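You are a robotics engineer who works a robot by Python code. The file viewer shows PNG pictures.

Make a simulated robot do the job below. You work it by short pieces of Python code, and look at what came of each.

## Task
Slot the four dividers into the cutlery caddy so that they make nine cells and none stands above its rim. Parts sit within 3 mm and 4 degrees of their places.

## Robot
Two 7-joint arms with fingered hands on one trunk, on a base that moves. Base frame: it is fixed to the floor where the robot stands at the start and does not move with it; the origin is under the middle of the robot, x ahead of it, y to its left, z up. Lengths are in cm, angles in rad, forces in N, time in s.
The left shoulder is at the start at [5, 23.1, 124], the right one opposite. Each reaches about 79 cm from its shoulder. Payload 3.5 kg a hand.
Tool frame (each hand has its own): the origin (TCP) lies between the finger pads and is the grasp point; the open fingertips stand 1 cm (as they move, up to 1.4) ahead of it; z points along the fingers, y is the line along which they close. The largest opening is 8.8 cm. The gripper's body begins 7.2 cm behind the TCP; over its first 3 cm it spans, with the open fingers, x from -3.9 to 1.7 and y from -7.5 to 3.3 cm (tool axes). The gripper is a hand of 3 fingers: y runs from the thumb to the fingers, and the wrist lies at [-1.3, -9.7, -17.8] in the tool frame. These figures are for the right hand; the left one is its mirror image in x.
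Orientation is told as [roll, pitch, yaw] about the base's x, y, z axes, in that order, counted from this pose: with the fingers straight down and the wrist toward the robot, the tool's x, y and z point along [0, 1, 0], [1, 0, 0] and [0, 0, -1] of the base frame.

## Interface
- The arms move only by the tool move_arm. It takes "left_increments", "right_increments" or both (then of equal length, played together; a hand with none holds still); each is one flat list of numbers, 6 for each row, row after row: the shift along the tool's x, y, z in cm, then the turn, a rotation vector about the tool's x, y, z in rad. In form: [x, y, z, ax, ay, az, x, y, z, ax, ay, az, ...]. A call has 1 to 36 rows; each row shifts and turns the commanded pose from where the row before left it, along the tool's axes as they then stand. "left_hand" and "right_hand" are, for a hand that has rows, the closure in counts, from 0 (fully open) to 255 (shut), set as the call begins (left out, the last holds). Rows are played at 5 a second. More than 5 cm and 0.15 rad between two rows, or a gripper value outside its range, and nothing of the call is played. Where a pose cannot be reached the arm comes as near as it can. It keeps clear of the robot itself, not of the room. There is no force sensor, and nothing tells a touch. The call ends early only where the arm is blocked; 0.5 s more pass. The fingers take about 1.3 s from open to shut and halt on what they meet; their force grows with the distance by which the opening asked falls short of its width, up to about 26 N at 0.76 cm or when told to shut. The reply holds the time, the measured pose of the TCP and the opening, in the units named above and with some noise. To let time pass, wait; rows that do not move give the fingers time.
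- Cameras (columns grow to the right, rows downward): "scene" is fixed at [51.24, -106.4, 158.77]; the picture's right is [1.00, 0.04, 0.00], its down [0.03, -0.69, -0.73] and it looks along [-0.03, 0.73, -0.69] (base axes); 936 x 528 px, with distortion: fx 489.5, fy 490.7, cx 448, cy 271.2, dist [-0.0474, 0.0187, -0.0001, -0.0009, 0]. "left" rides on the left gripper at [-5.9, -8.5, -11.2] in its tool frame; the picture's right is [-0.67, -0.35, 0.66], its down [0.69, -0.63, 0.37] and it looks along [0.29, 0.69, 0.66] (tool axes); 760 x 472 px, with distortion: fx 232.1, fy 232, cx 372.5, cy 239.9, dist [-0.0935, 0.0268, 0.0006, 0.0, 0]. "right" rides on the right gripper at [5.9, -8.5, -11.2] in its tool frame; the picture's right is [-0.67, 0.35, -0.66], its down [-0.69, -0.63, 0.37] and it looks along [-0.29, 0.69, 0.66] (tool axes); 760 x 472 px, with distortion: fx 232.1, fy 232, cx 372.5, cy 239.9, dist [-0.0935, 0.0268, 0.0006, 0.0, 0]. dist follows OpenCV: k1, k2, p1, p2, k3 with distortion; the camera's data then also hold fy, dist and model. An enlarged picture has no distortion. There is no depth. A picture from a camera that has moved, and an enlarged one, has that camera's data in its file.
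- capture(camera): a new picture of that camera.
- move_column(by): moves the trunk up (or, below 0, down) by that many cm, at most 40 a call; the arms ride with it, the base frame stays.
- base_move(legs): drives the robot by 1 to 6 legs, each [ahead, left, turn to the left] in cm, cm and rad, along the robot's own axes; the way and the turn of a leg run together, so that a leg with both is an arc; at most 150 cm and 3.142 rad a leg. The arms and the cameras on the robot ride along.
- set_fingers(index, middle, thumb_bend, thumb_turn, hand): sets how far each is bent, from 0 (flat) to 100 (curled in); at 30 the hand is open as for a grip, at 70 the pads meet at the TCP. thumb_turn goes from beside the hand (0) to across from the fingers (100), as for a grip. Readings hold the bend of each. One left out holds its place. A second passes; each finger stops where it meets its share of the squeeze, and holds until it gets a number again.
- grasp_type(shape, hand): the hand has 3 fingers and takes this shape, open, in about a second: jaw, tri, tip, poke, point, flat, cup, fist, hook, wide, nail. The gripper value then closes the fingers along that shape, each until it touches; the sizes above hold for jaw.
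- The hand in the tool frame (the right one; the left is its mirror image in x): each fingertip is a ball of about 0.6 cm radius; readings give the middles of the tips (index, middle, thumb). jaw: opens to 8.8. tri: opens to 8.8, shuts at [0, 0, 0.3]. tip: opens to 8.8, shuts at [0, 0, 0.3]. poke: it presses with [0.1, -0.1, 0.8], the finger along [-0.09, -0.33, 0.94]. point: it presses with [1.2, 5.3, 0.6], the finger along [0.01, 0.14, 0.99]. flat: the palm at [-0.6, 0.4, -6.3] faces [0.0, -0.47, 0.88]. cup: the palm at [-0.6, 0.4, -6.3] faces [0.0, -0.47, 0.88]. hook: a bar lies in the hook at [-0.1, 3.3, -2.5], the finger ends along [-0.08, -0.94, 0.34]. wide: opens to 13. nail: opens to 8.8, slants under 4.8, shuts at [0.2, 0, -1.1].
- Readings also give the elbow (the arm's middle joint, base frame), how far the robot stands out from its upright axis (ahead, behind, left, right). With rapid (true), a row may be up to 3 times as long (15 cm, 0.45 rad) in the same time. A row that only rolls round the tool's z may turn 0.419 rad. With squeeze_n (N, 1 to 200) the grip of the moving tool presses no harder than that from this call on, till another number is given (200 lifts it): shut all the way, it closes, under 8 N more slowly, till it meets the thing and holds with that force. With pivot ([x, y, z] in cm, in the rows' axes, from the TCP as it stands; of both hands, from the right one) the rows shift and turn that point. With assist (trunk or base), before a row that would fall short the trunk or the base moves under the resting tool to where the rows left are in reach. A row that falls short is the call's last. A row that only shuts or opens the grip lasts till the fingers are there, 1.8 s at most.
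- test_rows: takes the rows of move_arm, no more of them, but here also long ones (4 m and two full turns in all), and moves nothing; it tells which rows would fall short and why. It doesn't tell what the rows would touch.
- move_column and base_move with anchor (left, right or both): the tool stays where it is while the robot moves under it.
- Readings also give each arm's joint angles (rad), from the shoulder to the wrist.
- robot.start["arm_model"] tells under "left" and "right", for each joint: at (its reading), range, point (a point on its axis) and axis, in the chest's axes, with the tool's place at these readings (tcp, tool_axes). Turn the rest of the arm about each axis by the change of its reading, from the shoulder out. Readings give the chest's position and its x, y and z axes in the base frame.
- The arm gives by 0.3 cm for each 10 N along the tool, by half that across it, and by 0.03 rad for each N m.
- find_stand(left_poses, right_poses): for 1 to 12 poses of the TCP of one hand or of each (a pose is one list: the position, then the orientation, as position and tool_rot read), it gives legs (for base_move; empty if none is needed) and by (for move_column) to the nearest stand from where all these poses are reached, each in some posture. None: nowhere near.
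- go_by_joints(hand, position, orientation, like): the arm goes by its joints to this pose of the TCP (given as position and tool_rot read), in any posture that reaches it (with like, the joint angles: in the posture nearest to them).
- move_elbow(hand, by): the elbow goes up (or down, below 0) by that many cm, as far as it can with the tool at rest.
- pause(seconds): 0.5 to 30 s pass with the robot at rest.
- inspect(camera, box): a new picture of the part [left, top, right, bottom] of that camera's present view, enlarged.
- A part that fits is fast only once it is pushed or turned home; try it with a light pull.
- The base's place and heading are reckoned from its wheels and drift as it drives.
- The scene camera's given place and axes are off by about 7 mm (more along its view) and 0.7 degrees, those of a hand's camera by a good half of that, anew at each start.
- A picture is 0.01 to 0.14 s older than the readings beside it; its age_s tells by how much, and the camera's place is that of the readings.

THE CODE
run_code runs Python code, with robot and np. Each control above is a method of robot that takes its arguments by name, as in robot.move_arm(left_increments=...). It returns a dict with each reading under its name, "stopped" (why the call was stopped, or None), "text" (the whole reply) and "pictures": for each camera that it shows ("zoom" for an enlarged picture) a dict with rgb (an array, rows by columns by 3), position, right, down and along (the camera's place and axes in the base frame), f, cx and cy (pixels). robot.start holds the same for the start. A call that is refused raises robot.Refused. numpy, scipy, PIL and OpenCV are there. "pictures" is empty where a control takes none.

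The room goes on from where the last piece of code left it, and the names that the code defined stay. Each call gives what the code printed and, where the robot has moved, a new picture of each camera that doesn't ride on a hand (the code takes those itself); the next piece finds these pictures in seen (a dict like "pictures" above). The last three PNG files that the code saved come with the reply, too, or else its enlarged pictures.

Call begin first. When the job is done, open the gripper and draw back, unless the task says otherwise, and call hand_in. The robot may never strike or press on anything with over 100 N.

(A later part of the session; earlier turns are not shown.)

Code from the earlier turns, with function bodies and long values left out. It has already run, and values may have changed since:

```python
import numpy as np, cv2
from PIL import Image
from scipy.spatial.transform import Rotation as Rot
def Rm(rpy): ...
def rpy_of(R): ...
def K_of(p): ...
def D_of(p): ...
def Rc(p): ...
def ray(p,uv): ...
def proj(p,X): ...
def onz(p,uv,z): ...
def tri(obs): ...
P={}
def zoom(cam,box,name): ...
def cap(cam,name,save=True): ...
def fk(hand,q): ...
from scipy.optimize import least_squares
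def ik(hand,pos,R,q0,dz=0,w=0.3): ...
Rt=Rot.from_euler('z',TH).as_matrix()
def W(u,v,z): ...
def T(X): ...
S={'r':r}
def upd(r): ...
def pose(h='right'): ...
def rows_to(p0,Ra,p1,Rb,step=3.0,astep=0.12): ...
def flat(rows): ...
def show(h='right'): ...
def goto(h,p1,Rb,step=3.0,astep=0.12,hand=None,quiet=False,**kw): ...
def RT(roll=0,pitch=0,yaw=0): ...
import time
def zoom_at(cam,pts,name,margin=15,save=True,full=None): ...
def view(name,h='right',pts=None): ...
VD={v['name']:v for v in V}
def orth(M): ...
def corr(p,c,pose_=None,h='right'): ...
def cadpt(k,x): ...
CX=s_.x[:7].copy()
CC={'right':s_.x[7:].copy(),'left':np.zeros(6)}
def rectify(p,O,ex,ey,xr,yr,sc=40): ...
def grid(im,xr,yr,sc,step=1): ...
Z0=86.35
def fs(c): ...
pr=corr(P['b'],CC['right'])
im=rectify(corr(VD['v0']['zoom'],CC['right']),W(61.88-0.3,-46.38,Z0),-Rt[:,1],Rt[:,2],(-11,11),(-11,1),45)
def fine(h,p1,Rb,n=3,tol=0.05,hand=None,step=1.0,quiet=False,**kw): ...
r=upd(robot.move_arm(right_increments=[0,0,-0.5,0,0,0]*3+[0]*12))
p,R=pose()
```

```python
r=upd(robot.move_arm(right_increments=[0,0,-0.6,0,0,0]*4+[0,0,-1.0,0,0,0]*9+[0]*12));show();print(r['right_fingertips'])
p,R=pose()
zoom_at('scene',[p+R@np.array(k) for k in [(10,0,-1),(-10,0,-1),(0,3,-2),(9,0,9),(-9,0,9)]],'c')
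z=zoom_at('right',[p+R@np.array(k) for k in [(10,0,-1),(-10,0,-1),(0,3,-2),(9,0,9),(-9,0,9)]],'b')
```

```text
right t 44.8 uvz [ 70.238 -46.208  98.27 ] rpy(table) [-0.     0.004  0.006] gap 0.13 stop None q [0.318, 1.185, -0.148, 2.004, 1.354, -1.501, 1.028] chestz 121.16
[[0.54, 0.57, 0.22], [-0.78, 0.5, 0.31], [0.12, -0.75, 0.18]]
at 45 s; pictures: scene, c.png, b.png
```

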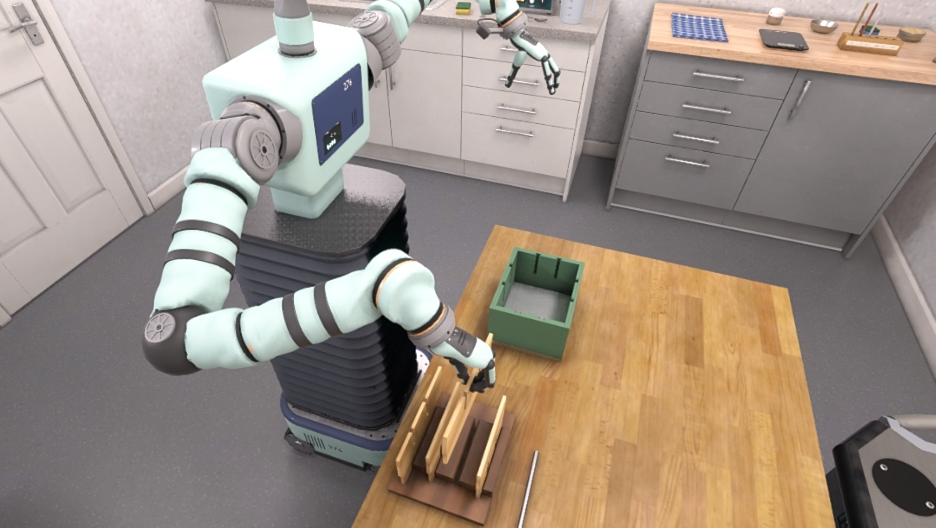

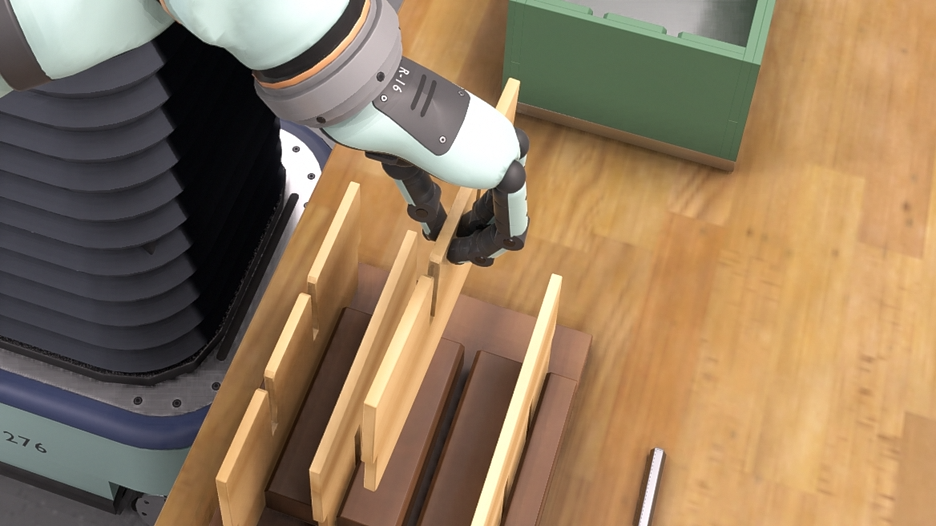

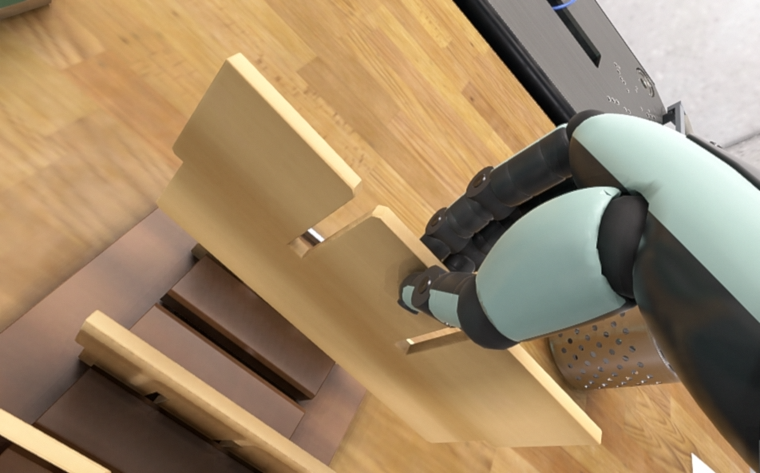

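```python
goto('right',W(76.8,-9.9,98.3),RT(),step=2.0)
upd(robot.pause(seconds=0.5));show()
def look(sfx='',h='right',L=9.4):
    p,R=pose(h)
    dp=[p+R@np.array(k) for k in [(L,0,-1),(-L,0,-1),(L,0,9),(-L,0,9)]]
    cp=[cadpt(k,CX) for k in('oNL','oFL','oFR','oNR')]
    zoom_at('scene',dp+cp,'a'+sfx,margin=6)
    zoom_at(h,dp+cp,'b'+sfx,margin=10)
    return p,R
p,R=look()
```

```text
right t 49.2 uvz [76.918 -9.673 98.24 ] rpy(table) [-0.002 -0.003  0.006] gap 0.06 stop None q [1.077, 0.34, -0.796, 1.604, 1.087, -2.021, 1.735] chestz 121.13
right t 49.7 uvz [76.926 -9.493 98.21 ] rpy(table) [-0.003  0.001 -0.004] gap 0.06 stop None q [1.08, 0.333, -0.796, 1.597, 1.086, -2.026, 1.744] chestz 121.13
at 50 s; pictures: scene, a.png, b.png
```

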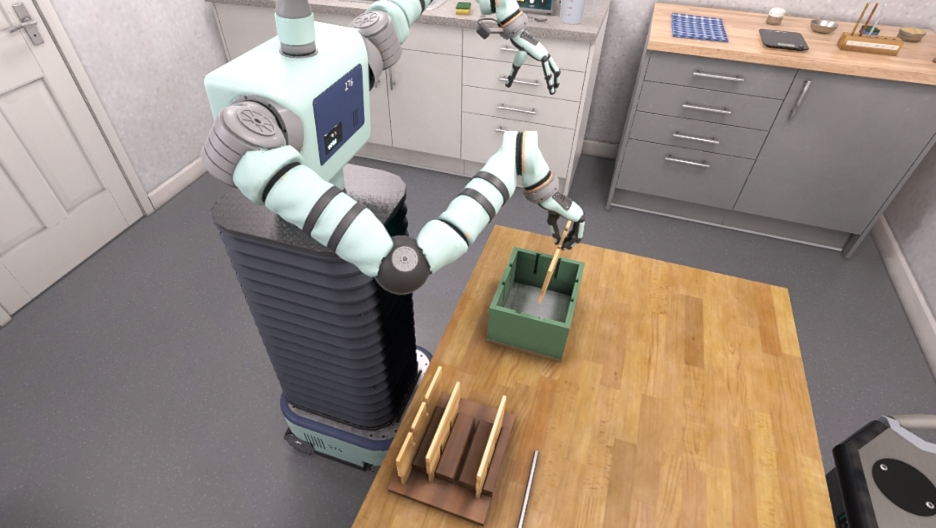

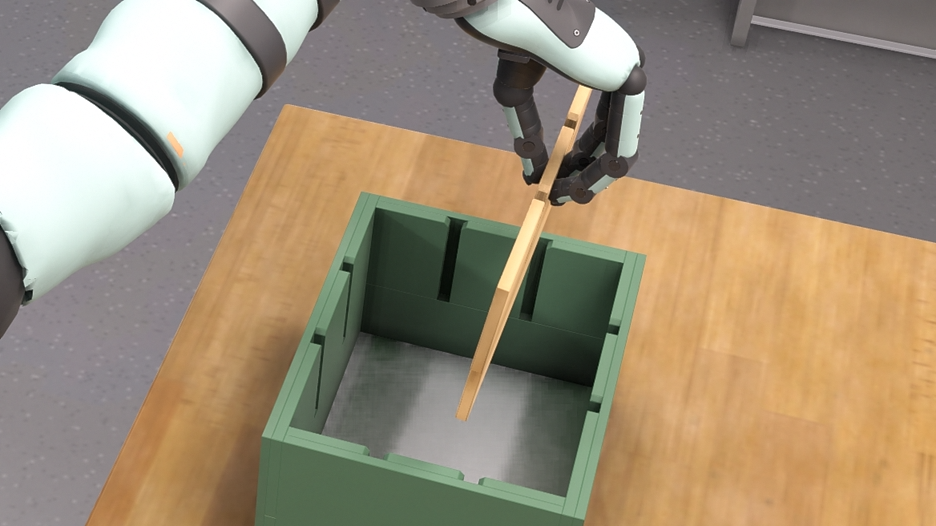

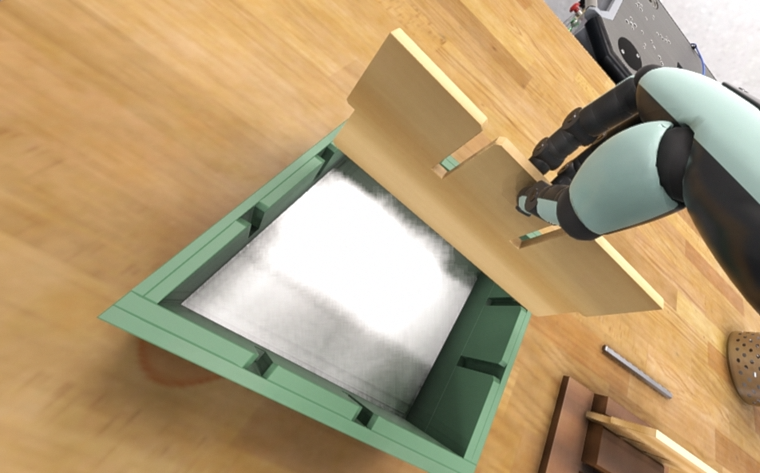

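```python
print(S['r']['right_fingertips'],S['r']['right_bend'])
def dpose(x,p,R):  # divider frame in tool: x[:3] origin, x[3:6] rotvec
    return p+R@x[:3],R@Rot.from_rotvec(x[3:6]).as_matrix()
def fit_pts(obsl,p,R,x0=None):
    def f(x):
        O,Rd=dpose(x,p,R);return np.concatenate([proj(pic,O+Rd@np.array(l))[0]-uv for pic,l,uv in obsl])
    s=least_squares(f,np.array([-.3,0,-1,0,0,0.]) if x0 is None else x0);print('x',s.x[:3],'deg',np.degrees(s.x[3:]),'res',s.fun.round(1));return s.x
pb=corr(P['b'],CC['right']);pa=corr(P['a'],CC['scene'])
oh=[(pb,(9.4,-.3,0),(390,33)),(pb,(9.4,.3,0),(400,28)),(pb,(9.4,-.3,5.45),(347,100)),(pb,(8.8,-.3,9.65),(333,143)),(pb,(-8.8,-.3,9.65),(535,316)),(pb,(-9.4,-.3,0),(661,309)),(pb,(-9.4,.3,0),(664,301)),(pb,(3.42,-.3,4.95),(441,177)),(pb,(-1.82,-.3,4.95),(511,242))]
osn=[(pa,(-9.4,-.3,0),(496,289)),(pa,(-9.4,.3,0),(509,291)),(pa,(-8.8,0,9.7),(461,420)),(pa,(-9.4,0,5.5),(477,371))]
x1=fit_pts(oh,p,R);xd=fit_pts(oh+osn,p,R)
```

```text
[[0.54, 0.57, 0.22], [-1.15, 0.54, 0.27], [-0.15, -0.66, 0.23]] [70.0, 70.0, 69.0, 100.0]
x [-0.366  0.207 -0.711] deg [ 5.154 -0.096  3.293] res [-0.   0.2  0.4  0.3 -0.1 -0.3 -0.2 -1.   0.7  0.3  1.6  1.3 -0.9 -1.6  0.3  1.6 -1.9 -1.2]
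x [-0.44   0.177 -0.702] deg [5.046 0.494 3.007] res [ 1.   1.2  1.4  1.1 -0.3 -0.1 -0.9 -1.2 -0.2 -0.3  0.6  1.8 -1.9 -1.1  0.5  2.2 -1.9 -0.7  0.7 -2.5  0.6 -0.1  0.9  0.   0.  -0.5]
at 50 s; pictures: none, as the robot has not moved
```

```python
from scipy.ndimage import map_coordinates,gaussian_filter
Rcad=Rt@Rot.from_euler('z',CX[3]).as_matrix();Ocad=Rt@CX[:3]
A_,B_=8.1,10.1
def caddy_model():
    segs=[];bx=[]
    for s in(1,-1):
        segs+=[((s*A_,-B_+.3,0),(s*A_,B_-.3,0)),((-A_+.3,s*B_,0),(A_-.3,s*B_,0))]
        for a,b in[(-8.7,-3.0),(-1.4,3.0),(4.6,8.7)]: segs.append(((s*7,a,0),(s*7,b,0)))
        for a,b in[(-6.7,-3.2),(-1.6,1.6),(3.2,6.7)]: segs.append(((a,s*9,0),(b,s*9,0)))
        for t in(1,-1):
            segs.append(((s*A_,t*B_,-.4),(s*A_,t*B_,-9.5)))
        bx+=[(np.array([min(s*7,s*A_),-B_,-11]),np.array([max(s*7,s*A_),B_,0])),(np.array([-A_,min(s*9,s*B_),-11]),np.array([A_,max(s*9,s*B_),0]))]
    return segs,bx
def div_model(long=True,slots=(3.8,-2.2)):
    L=9.4 if long else 7.4;l=L-.6;segs=[];bx=[]
    for y in(-.3,.3):
        for s in(1,-1): segs+=[((s*L,y,.2),(s*L,y,5.2)),((s*l,y,5.9),(s*l,y,9.4))]
        if long:
            a,b=sorted(slots)
            for c,d in[(-L+.2,a-.8),(a+.8,b-.8),(b+.8,L-.2)]: segs.append(((c,y,0),(d,y,0)))
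            segs.append(((-l+.3,y,9.7),(l-.3,y,9.7)))
        else:
            segs.append(((-L+.2,y,0),(L-.2,y,0)))
            for c,d in[(-l+.3,-3.2),(-1.6,1.6),(3.2,l-.3)]: segs.append(((c,y,9.7),(d,y,9.7)))
    for s in(1,-1): segs+=[((s*L,-.15,0),(s*L,.15,0)),((s*l,-.1,9.7),(s*l,.1,9.7))]
    bx=[(np.array([-L,-.3,0]),np.array([L,.3,5.5])),(np.array([-l,-.3,5.5]),np.array([l,.3,9.7]))]
    return segs,bx
def samples(segs,ds=0.35):
    X=[];D=[]
    for a,b in segs:
        a=np.array(a,float);b=np.array(b,float);n=max(2,int(np.linalg.norm(b-a)/ds)+1)
        for t in np.linspace(0,1,n):X.append(a+t*(b-a));D.append((b-a)/np.linalg.norm(b-a))
    return np.array(X),np.array(D)
def occl(X,o,objs,sph,own=None):
    hid=np.zeros(len(X),bool)
    for j,(O,R_,bx) in enumerate(objs):
        e=-0.015 if j==own else 0.12
        Xl=(X-O)@R_;ol=(o-O)@R_;d=ol-Xl;d=np.where(abs(d)<1e-9,1e-9,d)
        for lo,hi in bx:
            t1=(lo-e-Xl)/d;t2=(hi+e-Xl)/d;tn=np.minimum(t1,t2).max(1);tf=np.maximum(t1,t2).min(1)
            hid|=(tn<tf)&(tf>0)&(tn<1)
    for c,r_ in sph:
        d=o-X;t=np.clip(((c-X)*d).sum(1)/(d*d).sum(1),0,1);hid|=np.linalg.norm(X+t[:,None]*d-c,axis=1)<r_
    return hid
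def hand_sph(p,R,h='right'):
    ch=[[(0,-.8,.3,.85),(0,-1.6,-1.6,1.15),(.3,-2.6,-4,1.7),(.6,-3.5,-6.5,2.3),(-1,-4,-10,3.5),(-1.3,-9.7,-17.8,5)],[(.5,.7,.3,.85),(.6,2.1,-.6,.95),(.9,3.4,-2.8,1.0),(1,2.7,-7,1.2)],[(-.9,.7,.3,.85),(-1,2.1,-.6,.95),(-1.2,3.4,-2.8,1.0),(-1.2,2.7,-7,1.3),(-.5,-1,-9,3)]]
    out=[]
    for c in ch:
        c=np.array(c,float)
        if h=='left':c[:,0]*=-1
        for a,b in zip(c[:-1],c[1:]):
            for t in np.linspace(0,1,6):k=a+t*(b-a);out.append((p+R@k[:3],k[3]))
    return out
def fproj(p,X):
    Xc=(X-p['position'])@np.array([p['right'],p['down'],p['along']]).T
    return np.c_[Xc[:,0]/Xc[:,2]*p['f']+p['cx'],Xc[:,1]/Xc[:,2]*p['f']+p['cy']]
def search(lab,uv,nrm,Wd):
    ts=np.arange(-Wd-1,Wd+1.01,0.25);tg=np.c_[-nrm[:,1],nrm[:,0]];prof=0
    for k in(-2,-1,0,1,2):
        q=uv[:,None,:]+ts[None,:,None]*nrm[:,None,:]+k*tg[:,None,:]
        prof=prof+np.stack([map_coordinates(lab[...,c],[q[...,1],q[...,0]],order=1,mode='nearest') for c in range(3)],-1)/5
    g=np.linalg.norm(prof[:,4:]-prof[:,:-4],axis=2);tt=ts[2:-2]
    pk=np.zeros_like(g,bool);pk[:,1:-1]=(g[:,1:-1]>=g[:,:-2])&(g[:,1:-1]>=g[:,2:])
    sc=np.where(pk,np.sqrt(g)*np.exp(-.5*(tt/(0.9*Wd))**2),0);i=sc.argmax(1);ar=np.arange(len(i))
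    return tt[i],np.where(sc[ar,i]>0,g[ar,i],0)
CM=caddy_model()
FIXED=[]  # (O,R,model) of dividers already placed
def edgefit(pics,O,Rd,DM,sph,wins=(7,5,3,2.5,2),draw=True,usediv=True,verbose=True):
    """pics: list of (corrected picture,(pos sigma,rot sigma)); returns divider pose, camera corrections (caddy held fixed)"""
    Xc,Dc=samples(CM[0],.45);Xc=Xc@Rcad.T+Ocad;Dc=Dc@Rcad.T;Xd,Dd=samples(DM[0])
    labs=[gaussian_filter(cv2.cvtColor(pp['rgb'].astype(np.float32)/255,cv2.COLOR_RGB2LAB),(0.8,0.8,0)) for pp,_ in pics]
    x=np.zeros(6+6*len(pics))
    def st(x): return O+x[:3],Rot.from_rotvec(x[3:6]).as_matrix()@Rd,[corr(pp,x[6+6*i:12+6*i]) for i,(pp,_) in enumerate(pics)]
    for Wd in wins:
        O1,R1,ps_=st(x);ms=[]
        objs=[(Ocad,Rcad,CM[1]),(O1,R1,DM[1] if usediv else [])]+[(a,b,m[1]) for a,b,m in FIXED]
        for i,pp in enumerate(ps_):
            H_,W_=pp['rgb'].shape[:2]
            for own,(X,D) in enumerate([(Xc,Dc),(Xd@R1.T+O1,Dd@R1.T)]):
                if own and not usediv: continue
                uv=fproj(pp,X);t=fproj(pp,X+.05*D)-uv;t/=np.linalg.norm(t,axis=1)[:,None];n=np.c_[-t[:,1],t[:,0]]
                ok=~occl(X,pp['position'],objs,sph,own)&(uv[:,0]>8)&(uv[:,1]>8)&(uv[:,0]<W_-8)&(uv[:,1]<H_-8)&((X-pp['position'])@pp['along']>2)
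                idx=np.where(ok)[0]
                if len(idx)==0: continue
                d,g=search(labs[i],uv[idx],n[idx],Wd);k=g>1.2;idx=idx[k]
                ms.append((i,own,idx,uv[idx]+d[k,None]*n[idx],n[idx],np.minimum(1,g[k]/4)))
        def f(x):
            O1,R1,ps_=st(x);res=[]
            for i,own,idx,q,n,w in ms:
                X=Xd[idx]@R1.T+O1 if own else Xc[idx];res.append(w*((fproj(ps_[i],X)-q)*n).sum(1))
            return res
        def ff(x):
            r_=np.concatenate(f(x));c=max(.6,Wd/4);r_=np.sign(r_)*c*np.sqrt(np.log1p((r_/c)**2))
            return np.r_[r_,x[:3]*.3,x[3:6]*3,np.concatenate([np.r_[x[6+6*i:9+6*i]/s[0],x[9+6*i:12+6*i]/s[1]] for i,(_,s) in enumerate(pics)])]
        x=least_squares(ff,x,method='lm',x_scale=np.tile([1,1,1,.05,.05,.05],1+len(pics))).x
    O1,R1,ps_=st(x);rs=f(x)
    if verbose: print(' fit',[(m[0],'div' if m[1] else 'cad',len(r_),round(float(np.median(abs(r_))),2)) for m,r_ in zip(ms,rs) if len(r_)],'camcorr',x[6:].round(3))
    if draw:
        for i,pp in enumerate(ps_):
            im=cv2.resize(pp['rgb'],None,fx=1.5,fy=1.5,interpolation=cv2.INTER_CUBIC)
            for j,own,idx,q,n,w in ms:
                if j==i and len(idx):
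                    for u_ in fproj(pp,Xd[idx]@R1.T+O1 if own else Xc[idx]): cv2.circle(im,tuple(int(v) for v in np.round((u_+.5)*1.5-.5)),1,(0,0,255) if own else (255,0,0),-1)
            Image.fromarray(im).save('f%d.png'%i)
    return O1,R1,ps_,x
def rel(O,Rd,Rn):  # position in caddy frame; rotation error (deg) about caddy axes
    return (O-Ocad)@Rcad,np.degrees(Rot.from_matrix(Rcad.T@Rd@Rn.T@Rcad).as_rotvec())
RLONG=Rcad@Rm([0,0,0]);RSHORT=Rcad@Rm([0,0,np.pi/2])
DM=div_model(True)
O,Rd=dpose(xd,p,R)
O1,R1,ps_,x=edgefit([(pb,(.2,.005)),(pa,(.2,.002))],O,Rd,DM,hand_sph(p,R));print(rel(O1,R1,RLONG))
O2,R2,_,_=edgefit([(pb,(.2,.005))],O,Rd,DM,hand_sph(p,R),draw=False);print(rel(O2,R2,RLONG))
```

```text
fit [(0, 'cad', 146, 0.24), (0, 'div', 128, 0.17), (1, 'cad', 282, 0.01), (1, 'div', 178, 0.24)] camcorr [ 0.053  0.124  0.06  -0.001  0.003 -0.002 -0.02   0.409 -0.195 -0.003 -0.     0.003]
(array([ 2.735,  0.369, 12.515]), array([ 0.185,  5.535, -3.317]))
 fit [(0, 'cad', 146, 0.24), (0, 'div', 130, 0.01)] camcorr [ 0.017  0.108  0.054 -0.001  0.002 -0.001]
(array([ 2.709,  0.389, 12.551]), array([ 0.022,  5.53 , -3.309]))
at 50 s; pictures: f0.png, f1.png
```

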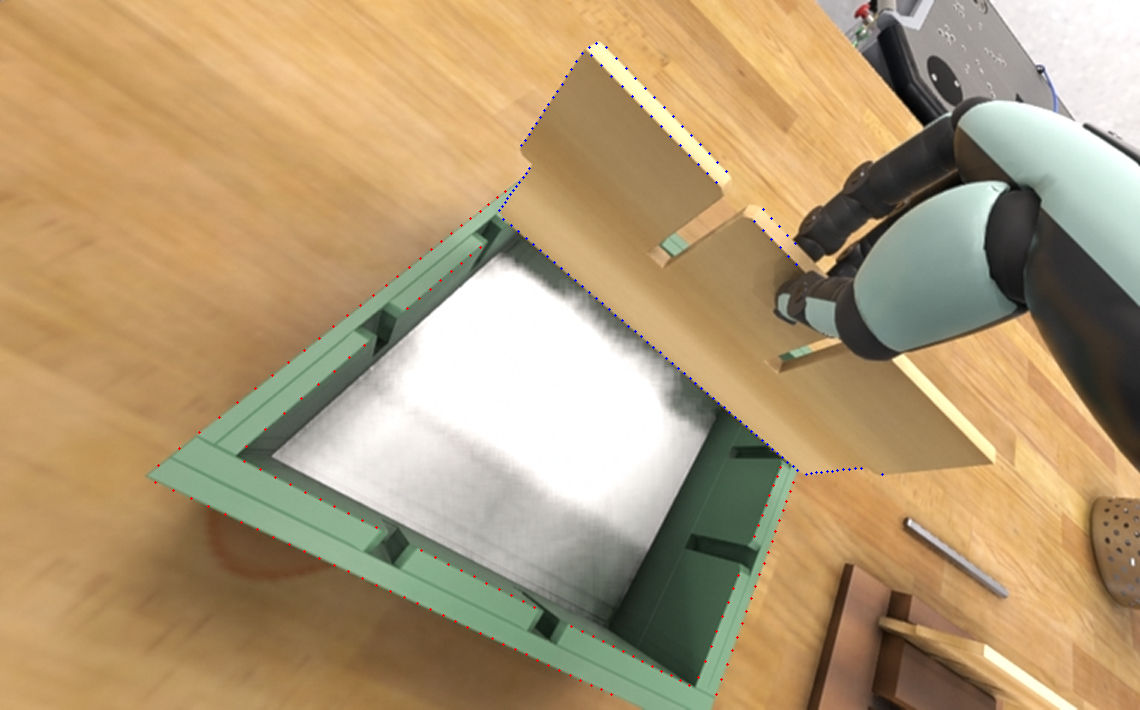

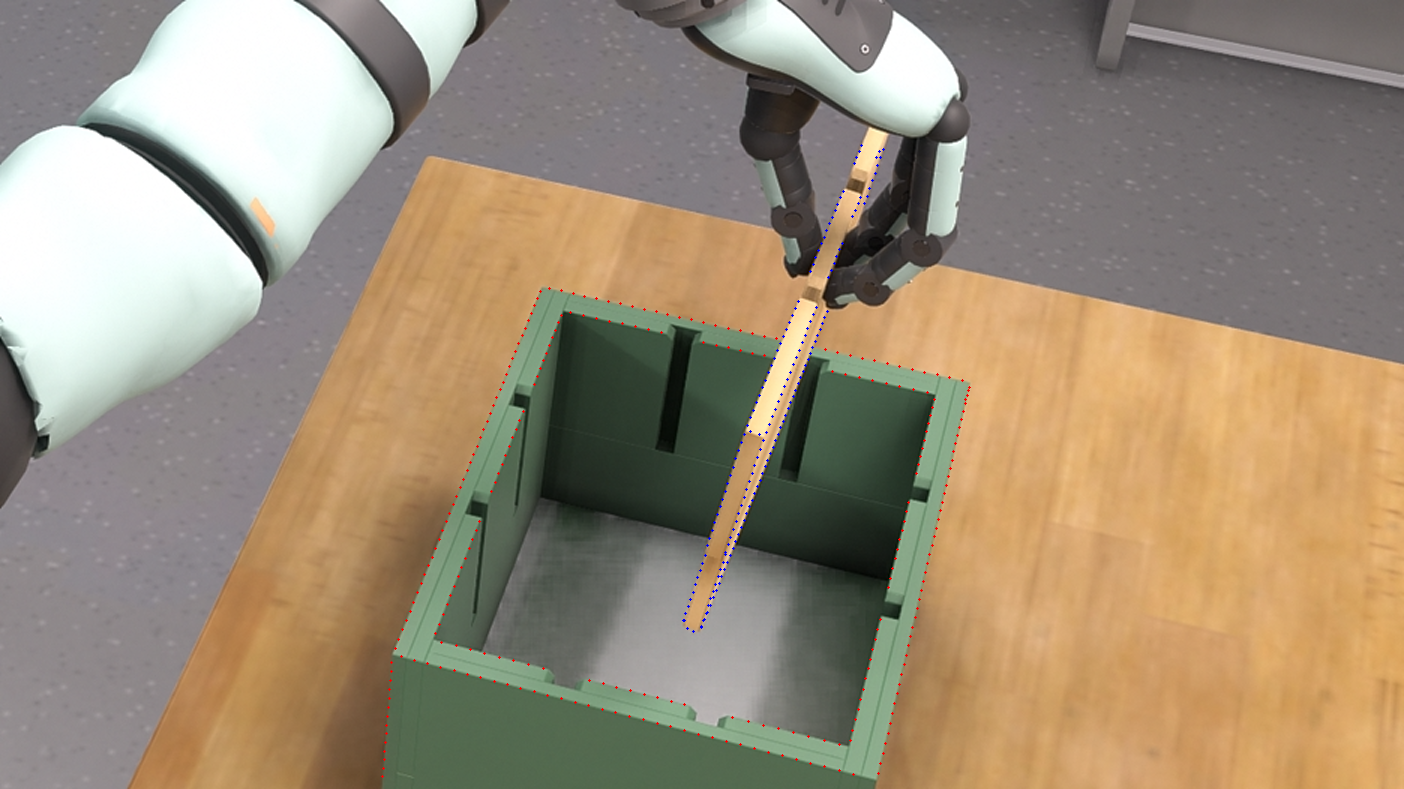

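```python
G={}  # state of held divider
def setG(O1,R1,h='right'):
    p,R=pose(h);G['O']=O1;G['R']=R1;G['t']=R.T@(O1-p);G['Rt']=R.T@R1
setG(O1,R1)
def measure(h='right',draw=True,scene=True,wins=(7,5,3,2.5,2),verbose=False):
    p,R=look('_',h,G['L']);import os
    for n in('a_','b_'): os.remove(n+'.png')
    pics=[(corr(P['b_'],CC[h]),(.2,.005))]+([(corr(P['a_'],CC['scene']),(.2,.002))] if scene else [])
    O1,R1,ps_,x=edgefit(pics,p+R@G['t'],R@G['Rt'],G['DM'],hand_sph(p,R,h),wins=wins,draw=draw,verbose=verbose)
    setG(O1,R1,h);a,b=rel(O1,R1,G['Rn']);G['x']=x
    print('t',S['r']['time_s'],'div pos',a,'rot',b.round(2),'| in hand',G['t'].round(2),np.degrees(Rot.from_matrix(G['Rt']).as_rotvec()).round(1),'cam',x[6:9].round(2))
    return a,b
def servo(target,h='right',step=0.8,rot=True,gain=1.0,settle=3):
    p,R=pose(h);Ot=Ocad+Rcad@np.array(target,float)
    dR=G['Rn']@G['R'].T if rot else np.eye(3)
    R2=dR@R;p2=Ot+dR@(p-G['O'])
    rows=rows_to(p,R,p2,R2,step,0.04)+[[0]*6]*settle
    r=upd(robot.move_arm(**{h+'_increments':flat(rows)}))
    if r['stopped']:print(r['text'])
G.update(L=9.4,DM=DM,Rn=RLONG)
servo((2.4,0,11.5));measure(draw=False)
servo((2.4,0,10.6));measure(draw=False)
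upd(robot.pause(seconds=2));measure(verbose=True)
```

```text
t 51.8 div pos [ 2.378 -0.068 11.29 ] rot [ 1.3  -0.84  0.82] | in hand [-0.06  0.06 -0.47] [4.5 1.5 2.2] cam [0.01 0.07 0.01]
t 52.7 div pos [ 2.454  0.926 10.825] rot [-7.38  2.1  -1.64] | in hand [ 0.85  0.23 -0.62] [ 6.9 -5.7  3.8] cam [-0.05  0.14  0.06]
 fit [(0, 'cad', 120, 0.03), (0, 'div', 42, 0.23), (1, 'cad', 263, 0.01), (1, 'div', 35, 0.48)] camcorr [-0.01   0.115  0.092 -0.001  0.003  0.     0.009  0.39  -0.18  -0.003  0.     0.003]
t 54.7 div pos [ 2.486  0.983 10.829] rot [-6.26  2.3  -3.14] | in hand [ 0.92  0.25 -0.63] [ 7.1 -4.7  5.4] cam [-0.01  0.11  0.09]
at 55 s; pictures: scene, f0.png, f1.png
```

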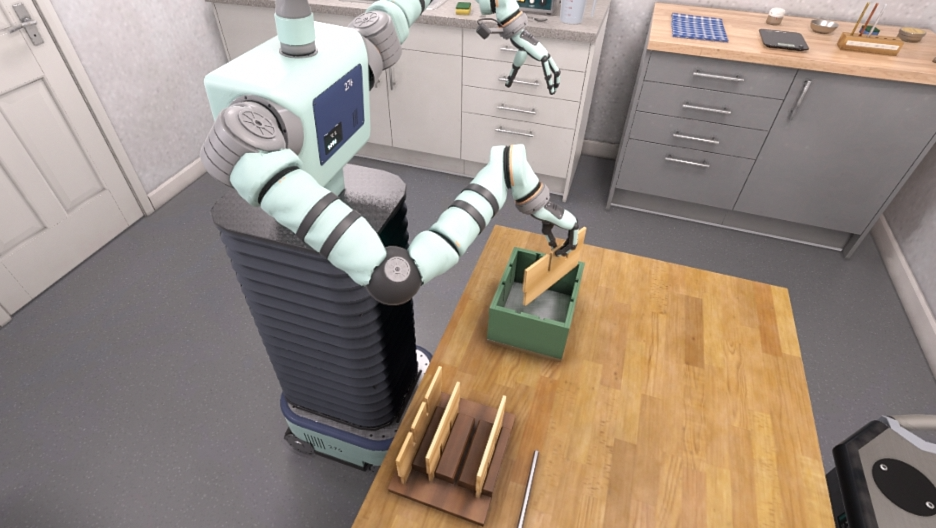

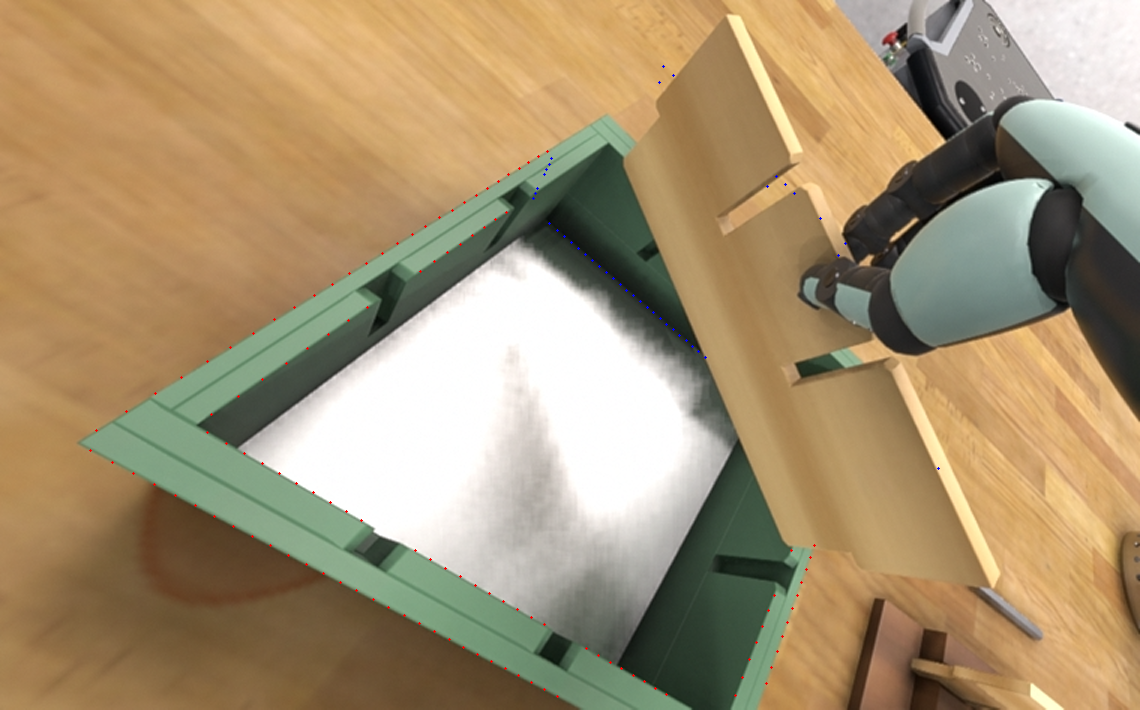

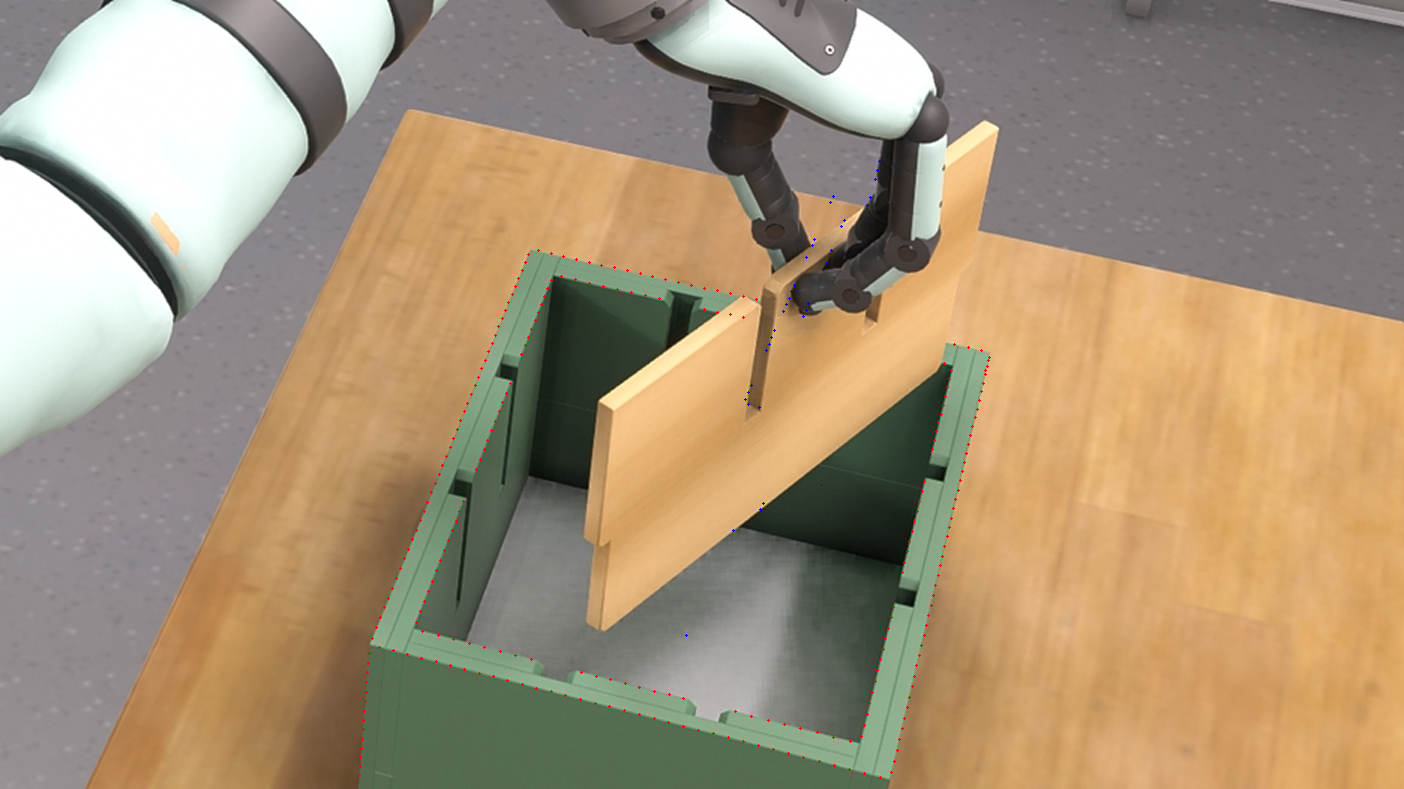

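```python
print(S['r']['text'])
p,R=pose()
zoom_at('scene',[p+[-5,0,6],p+[5,0,-3]],'a',margin=5)
z=zoom_at('right',[p+R@np.array(k) for k in [(3,0,-1),(-3,0,-1),(0,3,-2),(3,0,3),(-3,0,3)]],'b')
pb=corr(P['b_'],CC['right']);pa=corr(P['a_'],CC['scene'])
k=1/1.5
oh=[(pb,(9.4,-.3,0),(727*k,15*k)),(pb,(9.4,.3,0),(740*k,15*k)),(pb,(9.4,-.3,5.45),(656*k,100*k)),(pb,(8.8,-.3,9.65),(624*k,160*k)),(pb,(-8.8,-.3,9.65),(788*k,545*k)),(pb,(-9.4,-.3,0),(993*k,587*k)),(pb,(-9.4,.3,0),(999*k,577*k))]
osn=[(pa,(-9.4,-.3,0),(598*k,401*k)),(pa,(-9.4,.3,0),(613*k,409*k)),(pa,(-8.8,0.3,9.7),(603*k,630*k)),(pa,(9.4,0.3,0),(998*k,128*k))]
xd=fit_pts(oh+osn,p,R)
```

```text
time_s: 54.7
left_position: [65.36, 1.42, 114.99]
left_tool_rot: [-0.001, 0.0, -0.299]
left_finger_gap: 8.74
left_shape: jaw
left_bend: [30.0, 30.0, 30.0, 97.0]
left_fingertips: [[-0.43, 4.93, 0.22], [0.94, 4.98, 0.28], [0.02, -5.08, 0.11]]
left_joint angles: [1.791, 1.822, -1.428, 2.367, 1.817, -1.351, 1.395]
left_elbow: [42.69, 30.77, 132.87]
right_position: [70.37, -32.26, 96.52]
right_tool_rot: [-0.031, -0.08, -0.252]
right_finger_gap: 0.15
right_shape: jaw
right_bend: [70.0, 73.0, 69.0, 98.0]
right_fingertips: [[0.39, 0.62, 0.37], [-0.87, 0.08, 0.01], [0.59, -0.59, 0.23]]
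right_joint angles: [1.026, 0.372, -0.855, 1.662, 0.956, -1.932, 1.695]
right_elbow: [41.04, -50.97, 106.06]
trunk travel left (down, up): [-28.7, 16.7]
robot x, y, heading: [18.65, -15.92, -0.276]
stands out: [57.6, 25.0, 59.0, 34.4]
chest position: [18.61, -15.57, 121.13]
chest axes: [[0.9586, -0.2737, -0.0782], [0.2745, 0.9616, -0.0011], [0.0756, -0.0204, 0.9969]]
x [-0.05  -0.173 -0.625] deg [ 2.989  0.125 29.219] res [ 0.1  1.1  1.4  2.1  0.6  1.3 -0.5  0.8 -1.5 -0.9 -1.1  2.1  0.2 -2.9  0.1 -1.9  0.9 -0.7 -0.3  1.4 -0.  -2.9]
at 55 s; pictures: a.png, b.png
```

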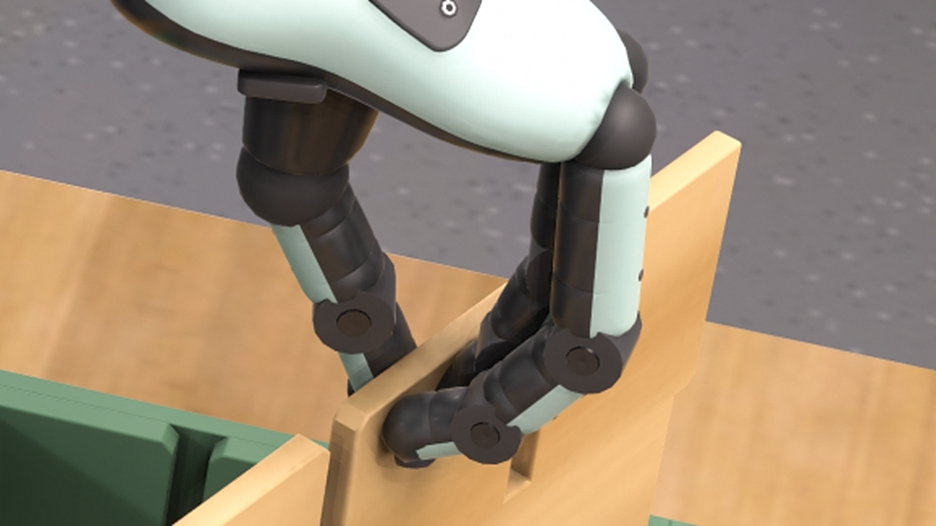

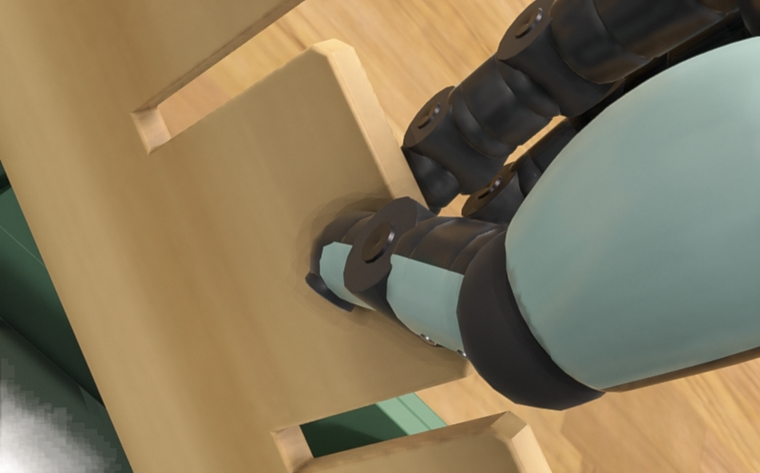

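```python
O,Rd=dpose(xd,p,R);setG(O,Rd)
measure(draw=False,verbose=True)
for i in range(2):
    r=upd(robot.pause(seconds=1));print(r['right_fingertips'],r['right_bend']);measure(verbose=True)
```

```text
fit [(0, 'cad', 140, 0.04), (0, 'div', 163, 0.25), (1, 'cad', 257, 0.01), (1, 'div', 189, 0.24)] camcorr [ 0.032  0.194  0.099 -0.003  0.004 -0.003  0.063  0.405 -0.184 -0.003  0.001  0.003]
t 54.7 div pos [ 2.132 -0.017 10.663] rot [ -0.4   -1.64 -26.8 ] | in hand [-0.05 -0.16 -0.46] [ 3.3  0.1 29.3] cam [0.03 0.19 0.1 ]
[[0.32, 0.66, 0.3], [-0.9, 0.22, 0.1], [0.49, -0.54, 0.25]] [70.0, 72.0, 69.0, 99.0]
 fit [(0, 'cad', 139, 0.22), (0, 'div', 114, 0.32), (1, 'cad', 259, 0.01), (1, 'div', 93, 0.48)] camcorr [-0.009  0.156  0.063 -0.003  0.002 -0.002  0.043  0.4   -0.186 -0.003  0.001  0.003]
t 55.7 div pos [ 1.971 -0.218 10.773] rot [ -0.37  -1.84 -25.11] | in hand [-0.25 -0.32 -0.58] [ 3.1  0.2 27.6] cam [-0.01  0.16  0.06]
[[0.37, 0.59, 0.29], [-0.96, 0.44, 0.32], [0.08, -0.57, 0.23]] [70.0, 70.0, 69.0, 100.0]
 fit [(0, 'cad', 124, 0.01), (0, 'div', 54, 0.48), (1, 'cad', 260, 0.01), (1, 'div', 22, 0.62)] camcorr [-0.013  0.111  0.091 -0.001  0.003  0.    -0.005  0.397 -0.184 -0.003  0.     0.003]
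t 56.7 div pos [ 1.871 -0.176 10.753] rot [ -1.81  -2.48 -24.03] | in hand [-0.2  -0.42 -0.57] [ 2.5 -1.2 26.5] cam [-0.01  0.11  0.09]
at 57 s; pictures: scene, f0.png, f1.png
```

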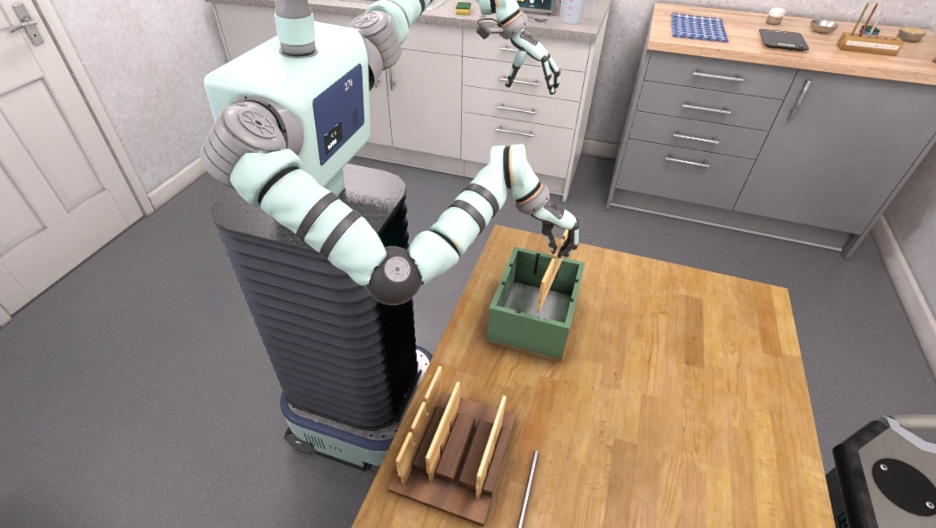

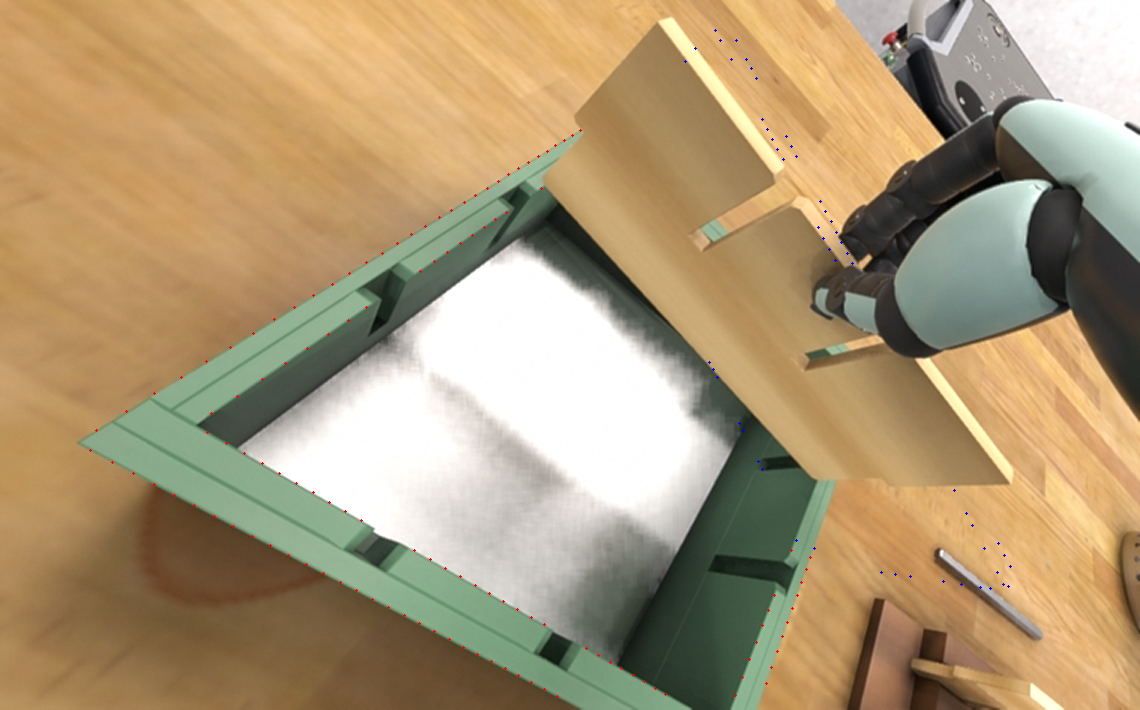

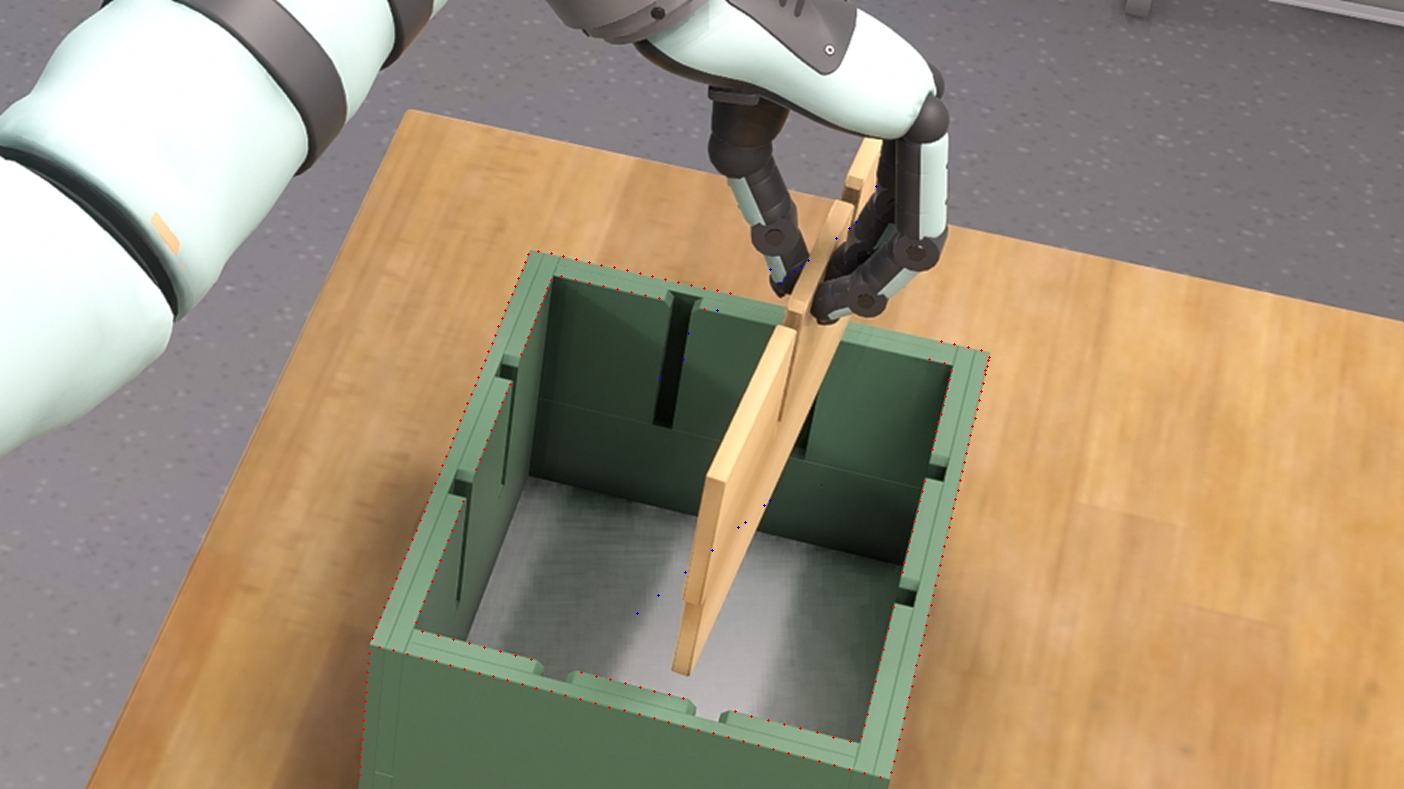

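```python
def coarse(pics,p,R,DM,sph,t0,Rt0,yaws=np.arange(-32,33,2.),tilts=np.arange(-8,8.1,2)):
    Xd,Dd=samples(DM[0],.5);gr=[]
    for pp in pics:
        lab=gaussian_filter(cv2.cvtColor(pp['rgb'].astype(np.float32)/255,cv2.COLOR_RGB2LAB),(1,1,0))
        gy,gx=np.gradient(lab,axis=(0,1));gr.append((gx,gy))
    best=[];piv=np.array([0,0,.3])
    for a in yaws:
        for b in tilts:
            dR=Rot.from_rotvec(np.radians([b,0,a])).as_matrix();t=piv+dR@(t0-piv);Rr=dR@Rt0;O=p+R@t;Rd=R@Rr;sc=0
            X=Xd@Rd.T+O;D=Dd@Rd.T
            for pp,(gx,gy) in zip(pics,gr):
                H_,W_=gx.shape[:2];uv=fproj(pp,X);tt=fproj(pp,X+.05*D)-uv;tt/=np.linalg.norm(tt,axis=1)[:,None];n=np.c_[-tt[:,1],tt[:,0]]
                ok=~occl(X,pp['position'],[(O,Rd,DM[1])],[],0);m=0
                for d in(-4,-2,0,2,4):
                    q=np.round(uv+d*n).astype(int);qx=np.clip(q[:,0],0,W_-1);qy=np.clip(q[:,1],0,H_-1)
                    gn=np.linalg.norm(gx[qy,qx]*n[:,:1]+gy[qy,qx]*n[:,1:],axis=1);gt=np.linalg.norm(gx[qy,qx]*tt[:,:1]+gy[qy,qx]*tt[:,1:],axis=1)
                    m=np.maximum(m,np.clip(gn-3*gt,0,3))
                sc+=(m*ok).sum()
            best.append((sc,a,b,t,Rr))
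    best.sort(key=lambda k:-k[0]);return best[0]
def measure(h='right',draw=True,scene=True,wins=(7,5,3,2.5,2),verbose=False,co=True,extra=[]):
    p,R=look('_',h,G['L']);import os
    for n in('a_','b_'): os.remove(n+'.png')
    pics=[(corr(P['b_'],CC[h]),(.2,.005))]+([(corr(P['a_'],CC['scene']),(.2,.002))] if scene else [])+extra
    sph=hand_sph(p,R,h);t,Rr=G['t'],G['Rt']
    if co:
        _,_,ps_,_=edgefit(pics,p+R@t,R@Rr,G['DM'],sph,wins=(6,3),draw=False,usediv=False,verbose=False)
        sc,a,b,t,Rr=coarse([pics[0][0]]+ps_[1:],p,R,G['DM'],sph,t,Rr)
    O1,R1,ps_,x=edgefit(pics,p+R@t,R@Rr,G['DM'],sph,wins=wins,draw=draw,verbose=verbose)
    setG(O1,R1,h);a,b=rel(O1,R1,G['Rn']);G['x']=x;G['ps']=ps_
    print('t',S['r']['time_s'],'div pos',a,'rot',b.round(2),'| in hand',G['t'].round(2),np.degrees(Rot.from_matrix(G['Rt']).as_rotvec()).round(1),'cam',x[6:9].round(2),S['r'][h+'_bend'])
    return a,b
G['t']=np.array([-.3,0.05,-.55]);G['Rt']=Rot.from_rotvec(np.radians([3,0,5])).as_matrix()
t0=time.time();measure(verbose=True);print(time.time()-t0)
```

```text
fit [(0, 'cad', 136, 0.24), (0, 'div', 138, 0.23), (1, 'cad', 279, 0.01), (1, 'div', 166, 0.25)] camcorr [-0.     0.192  0.044 -0.004  0.001 -0.003  0.047  0.418 -0.211 -0.003  0.001  0.003]
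t 56.7 div pos [ 2.393 -0.272 10.592] rot [ 3.31  1.32 -5.72] | in hand [-0.32  0.08 -0.37] [6.  4.8 8.4] cam [-0.    0.19  0.04] [70.0, 70.0, 69.0, 100.0]
6.292729616165161
at 57 s; pictures: f0.png, f1.png
```

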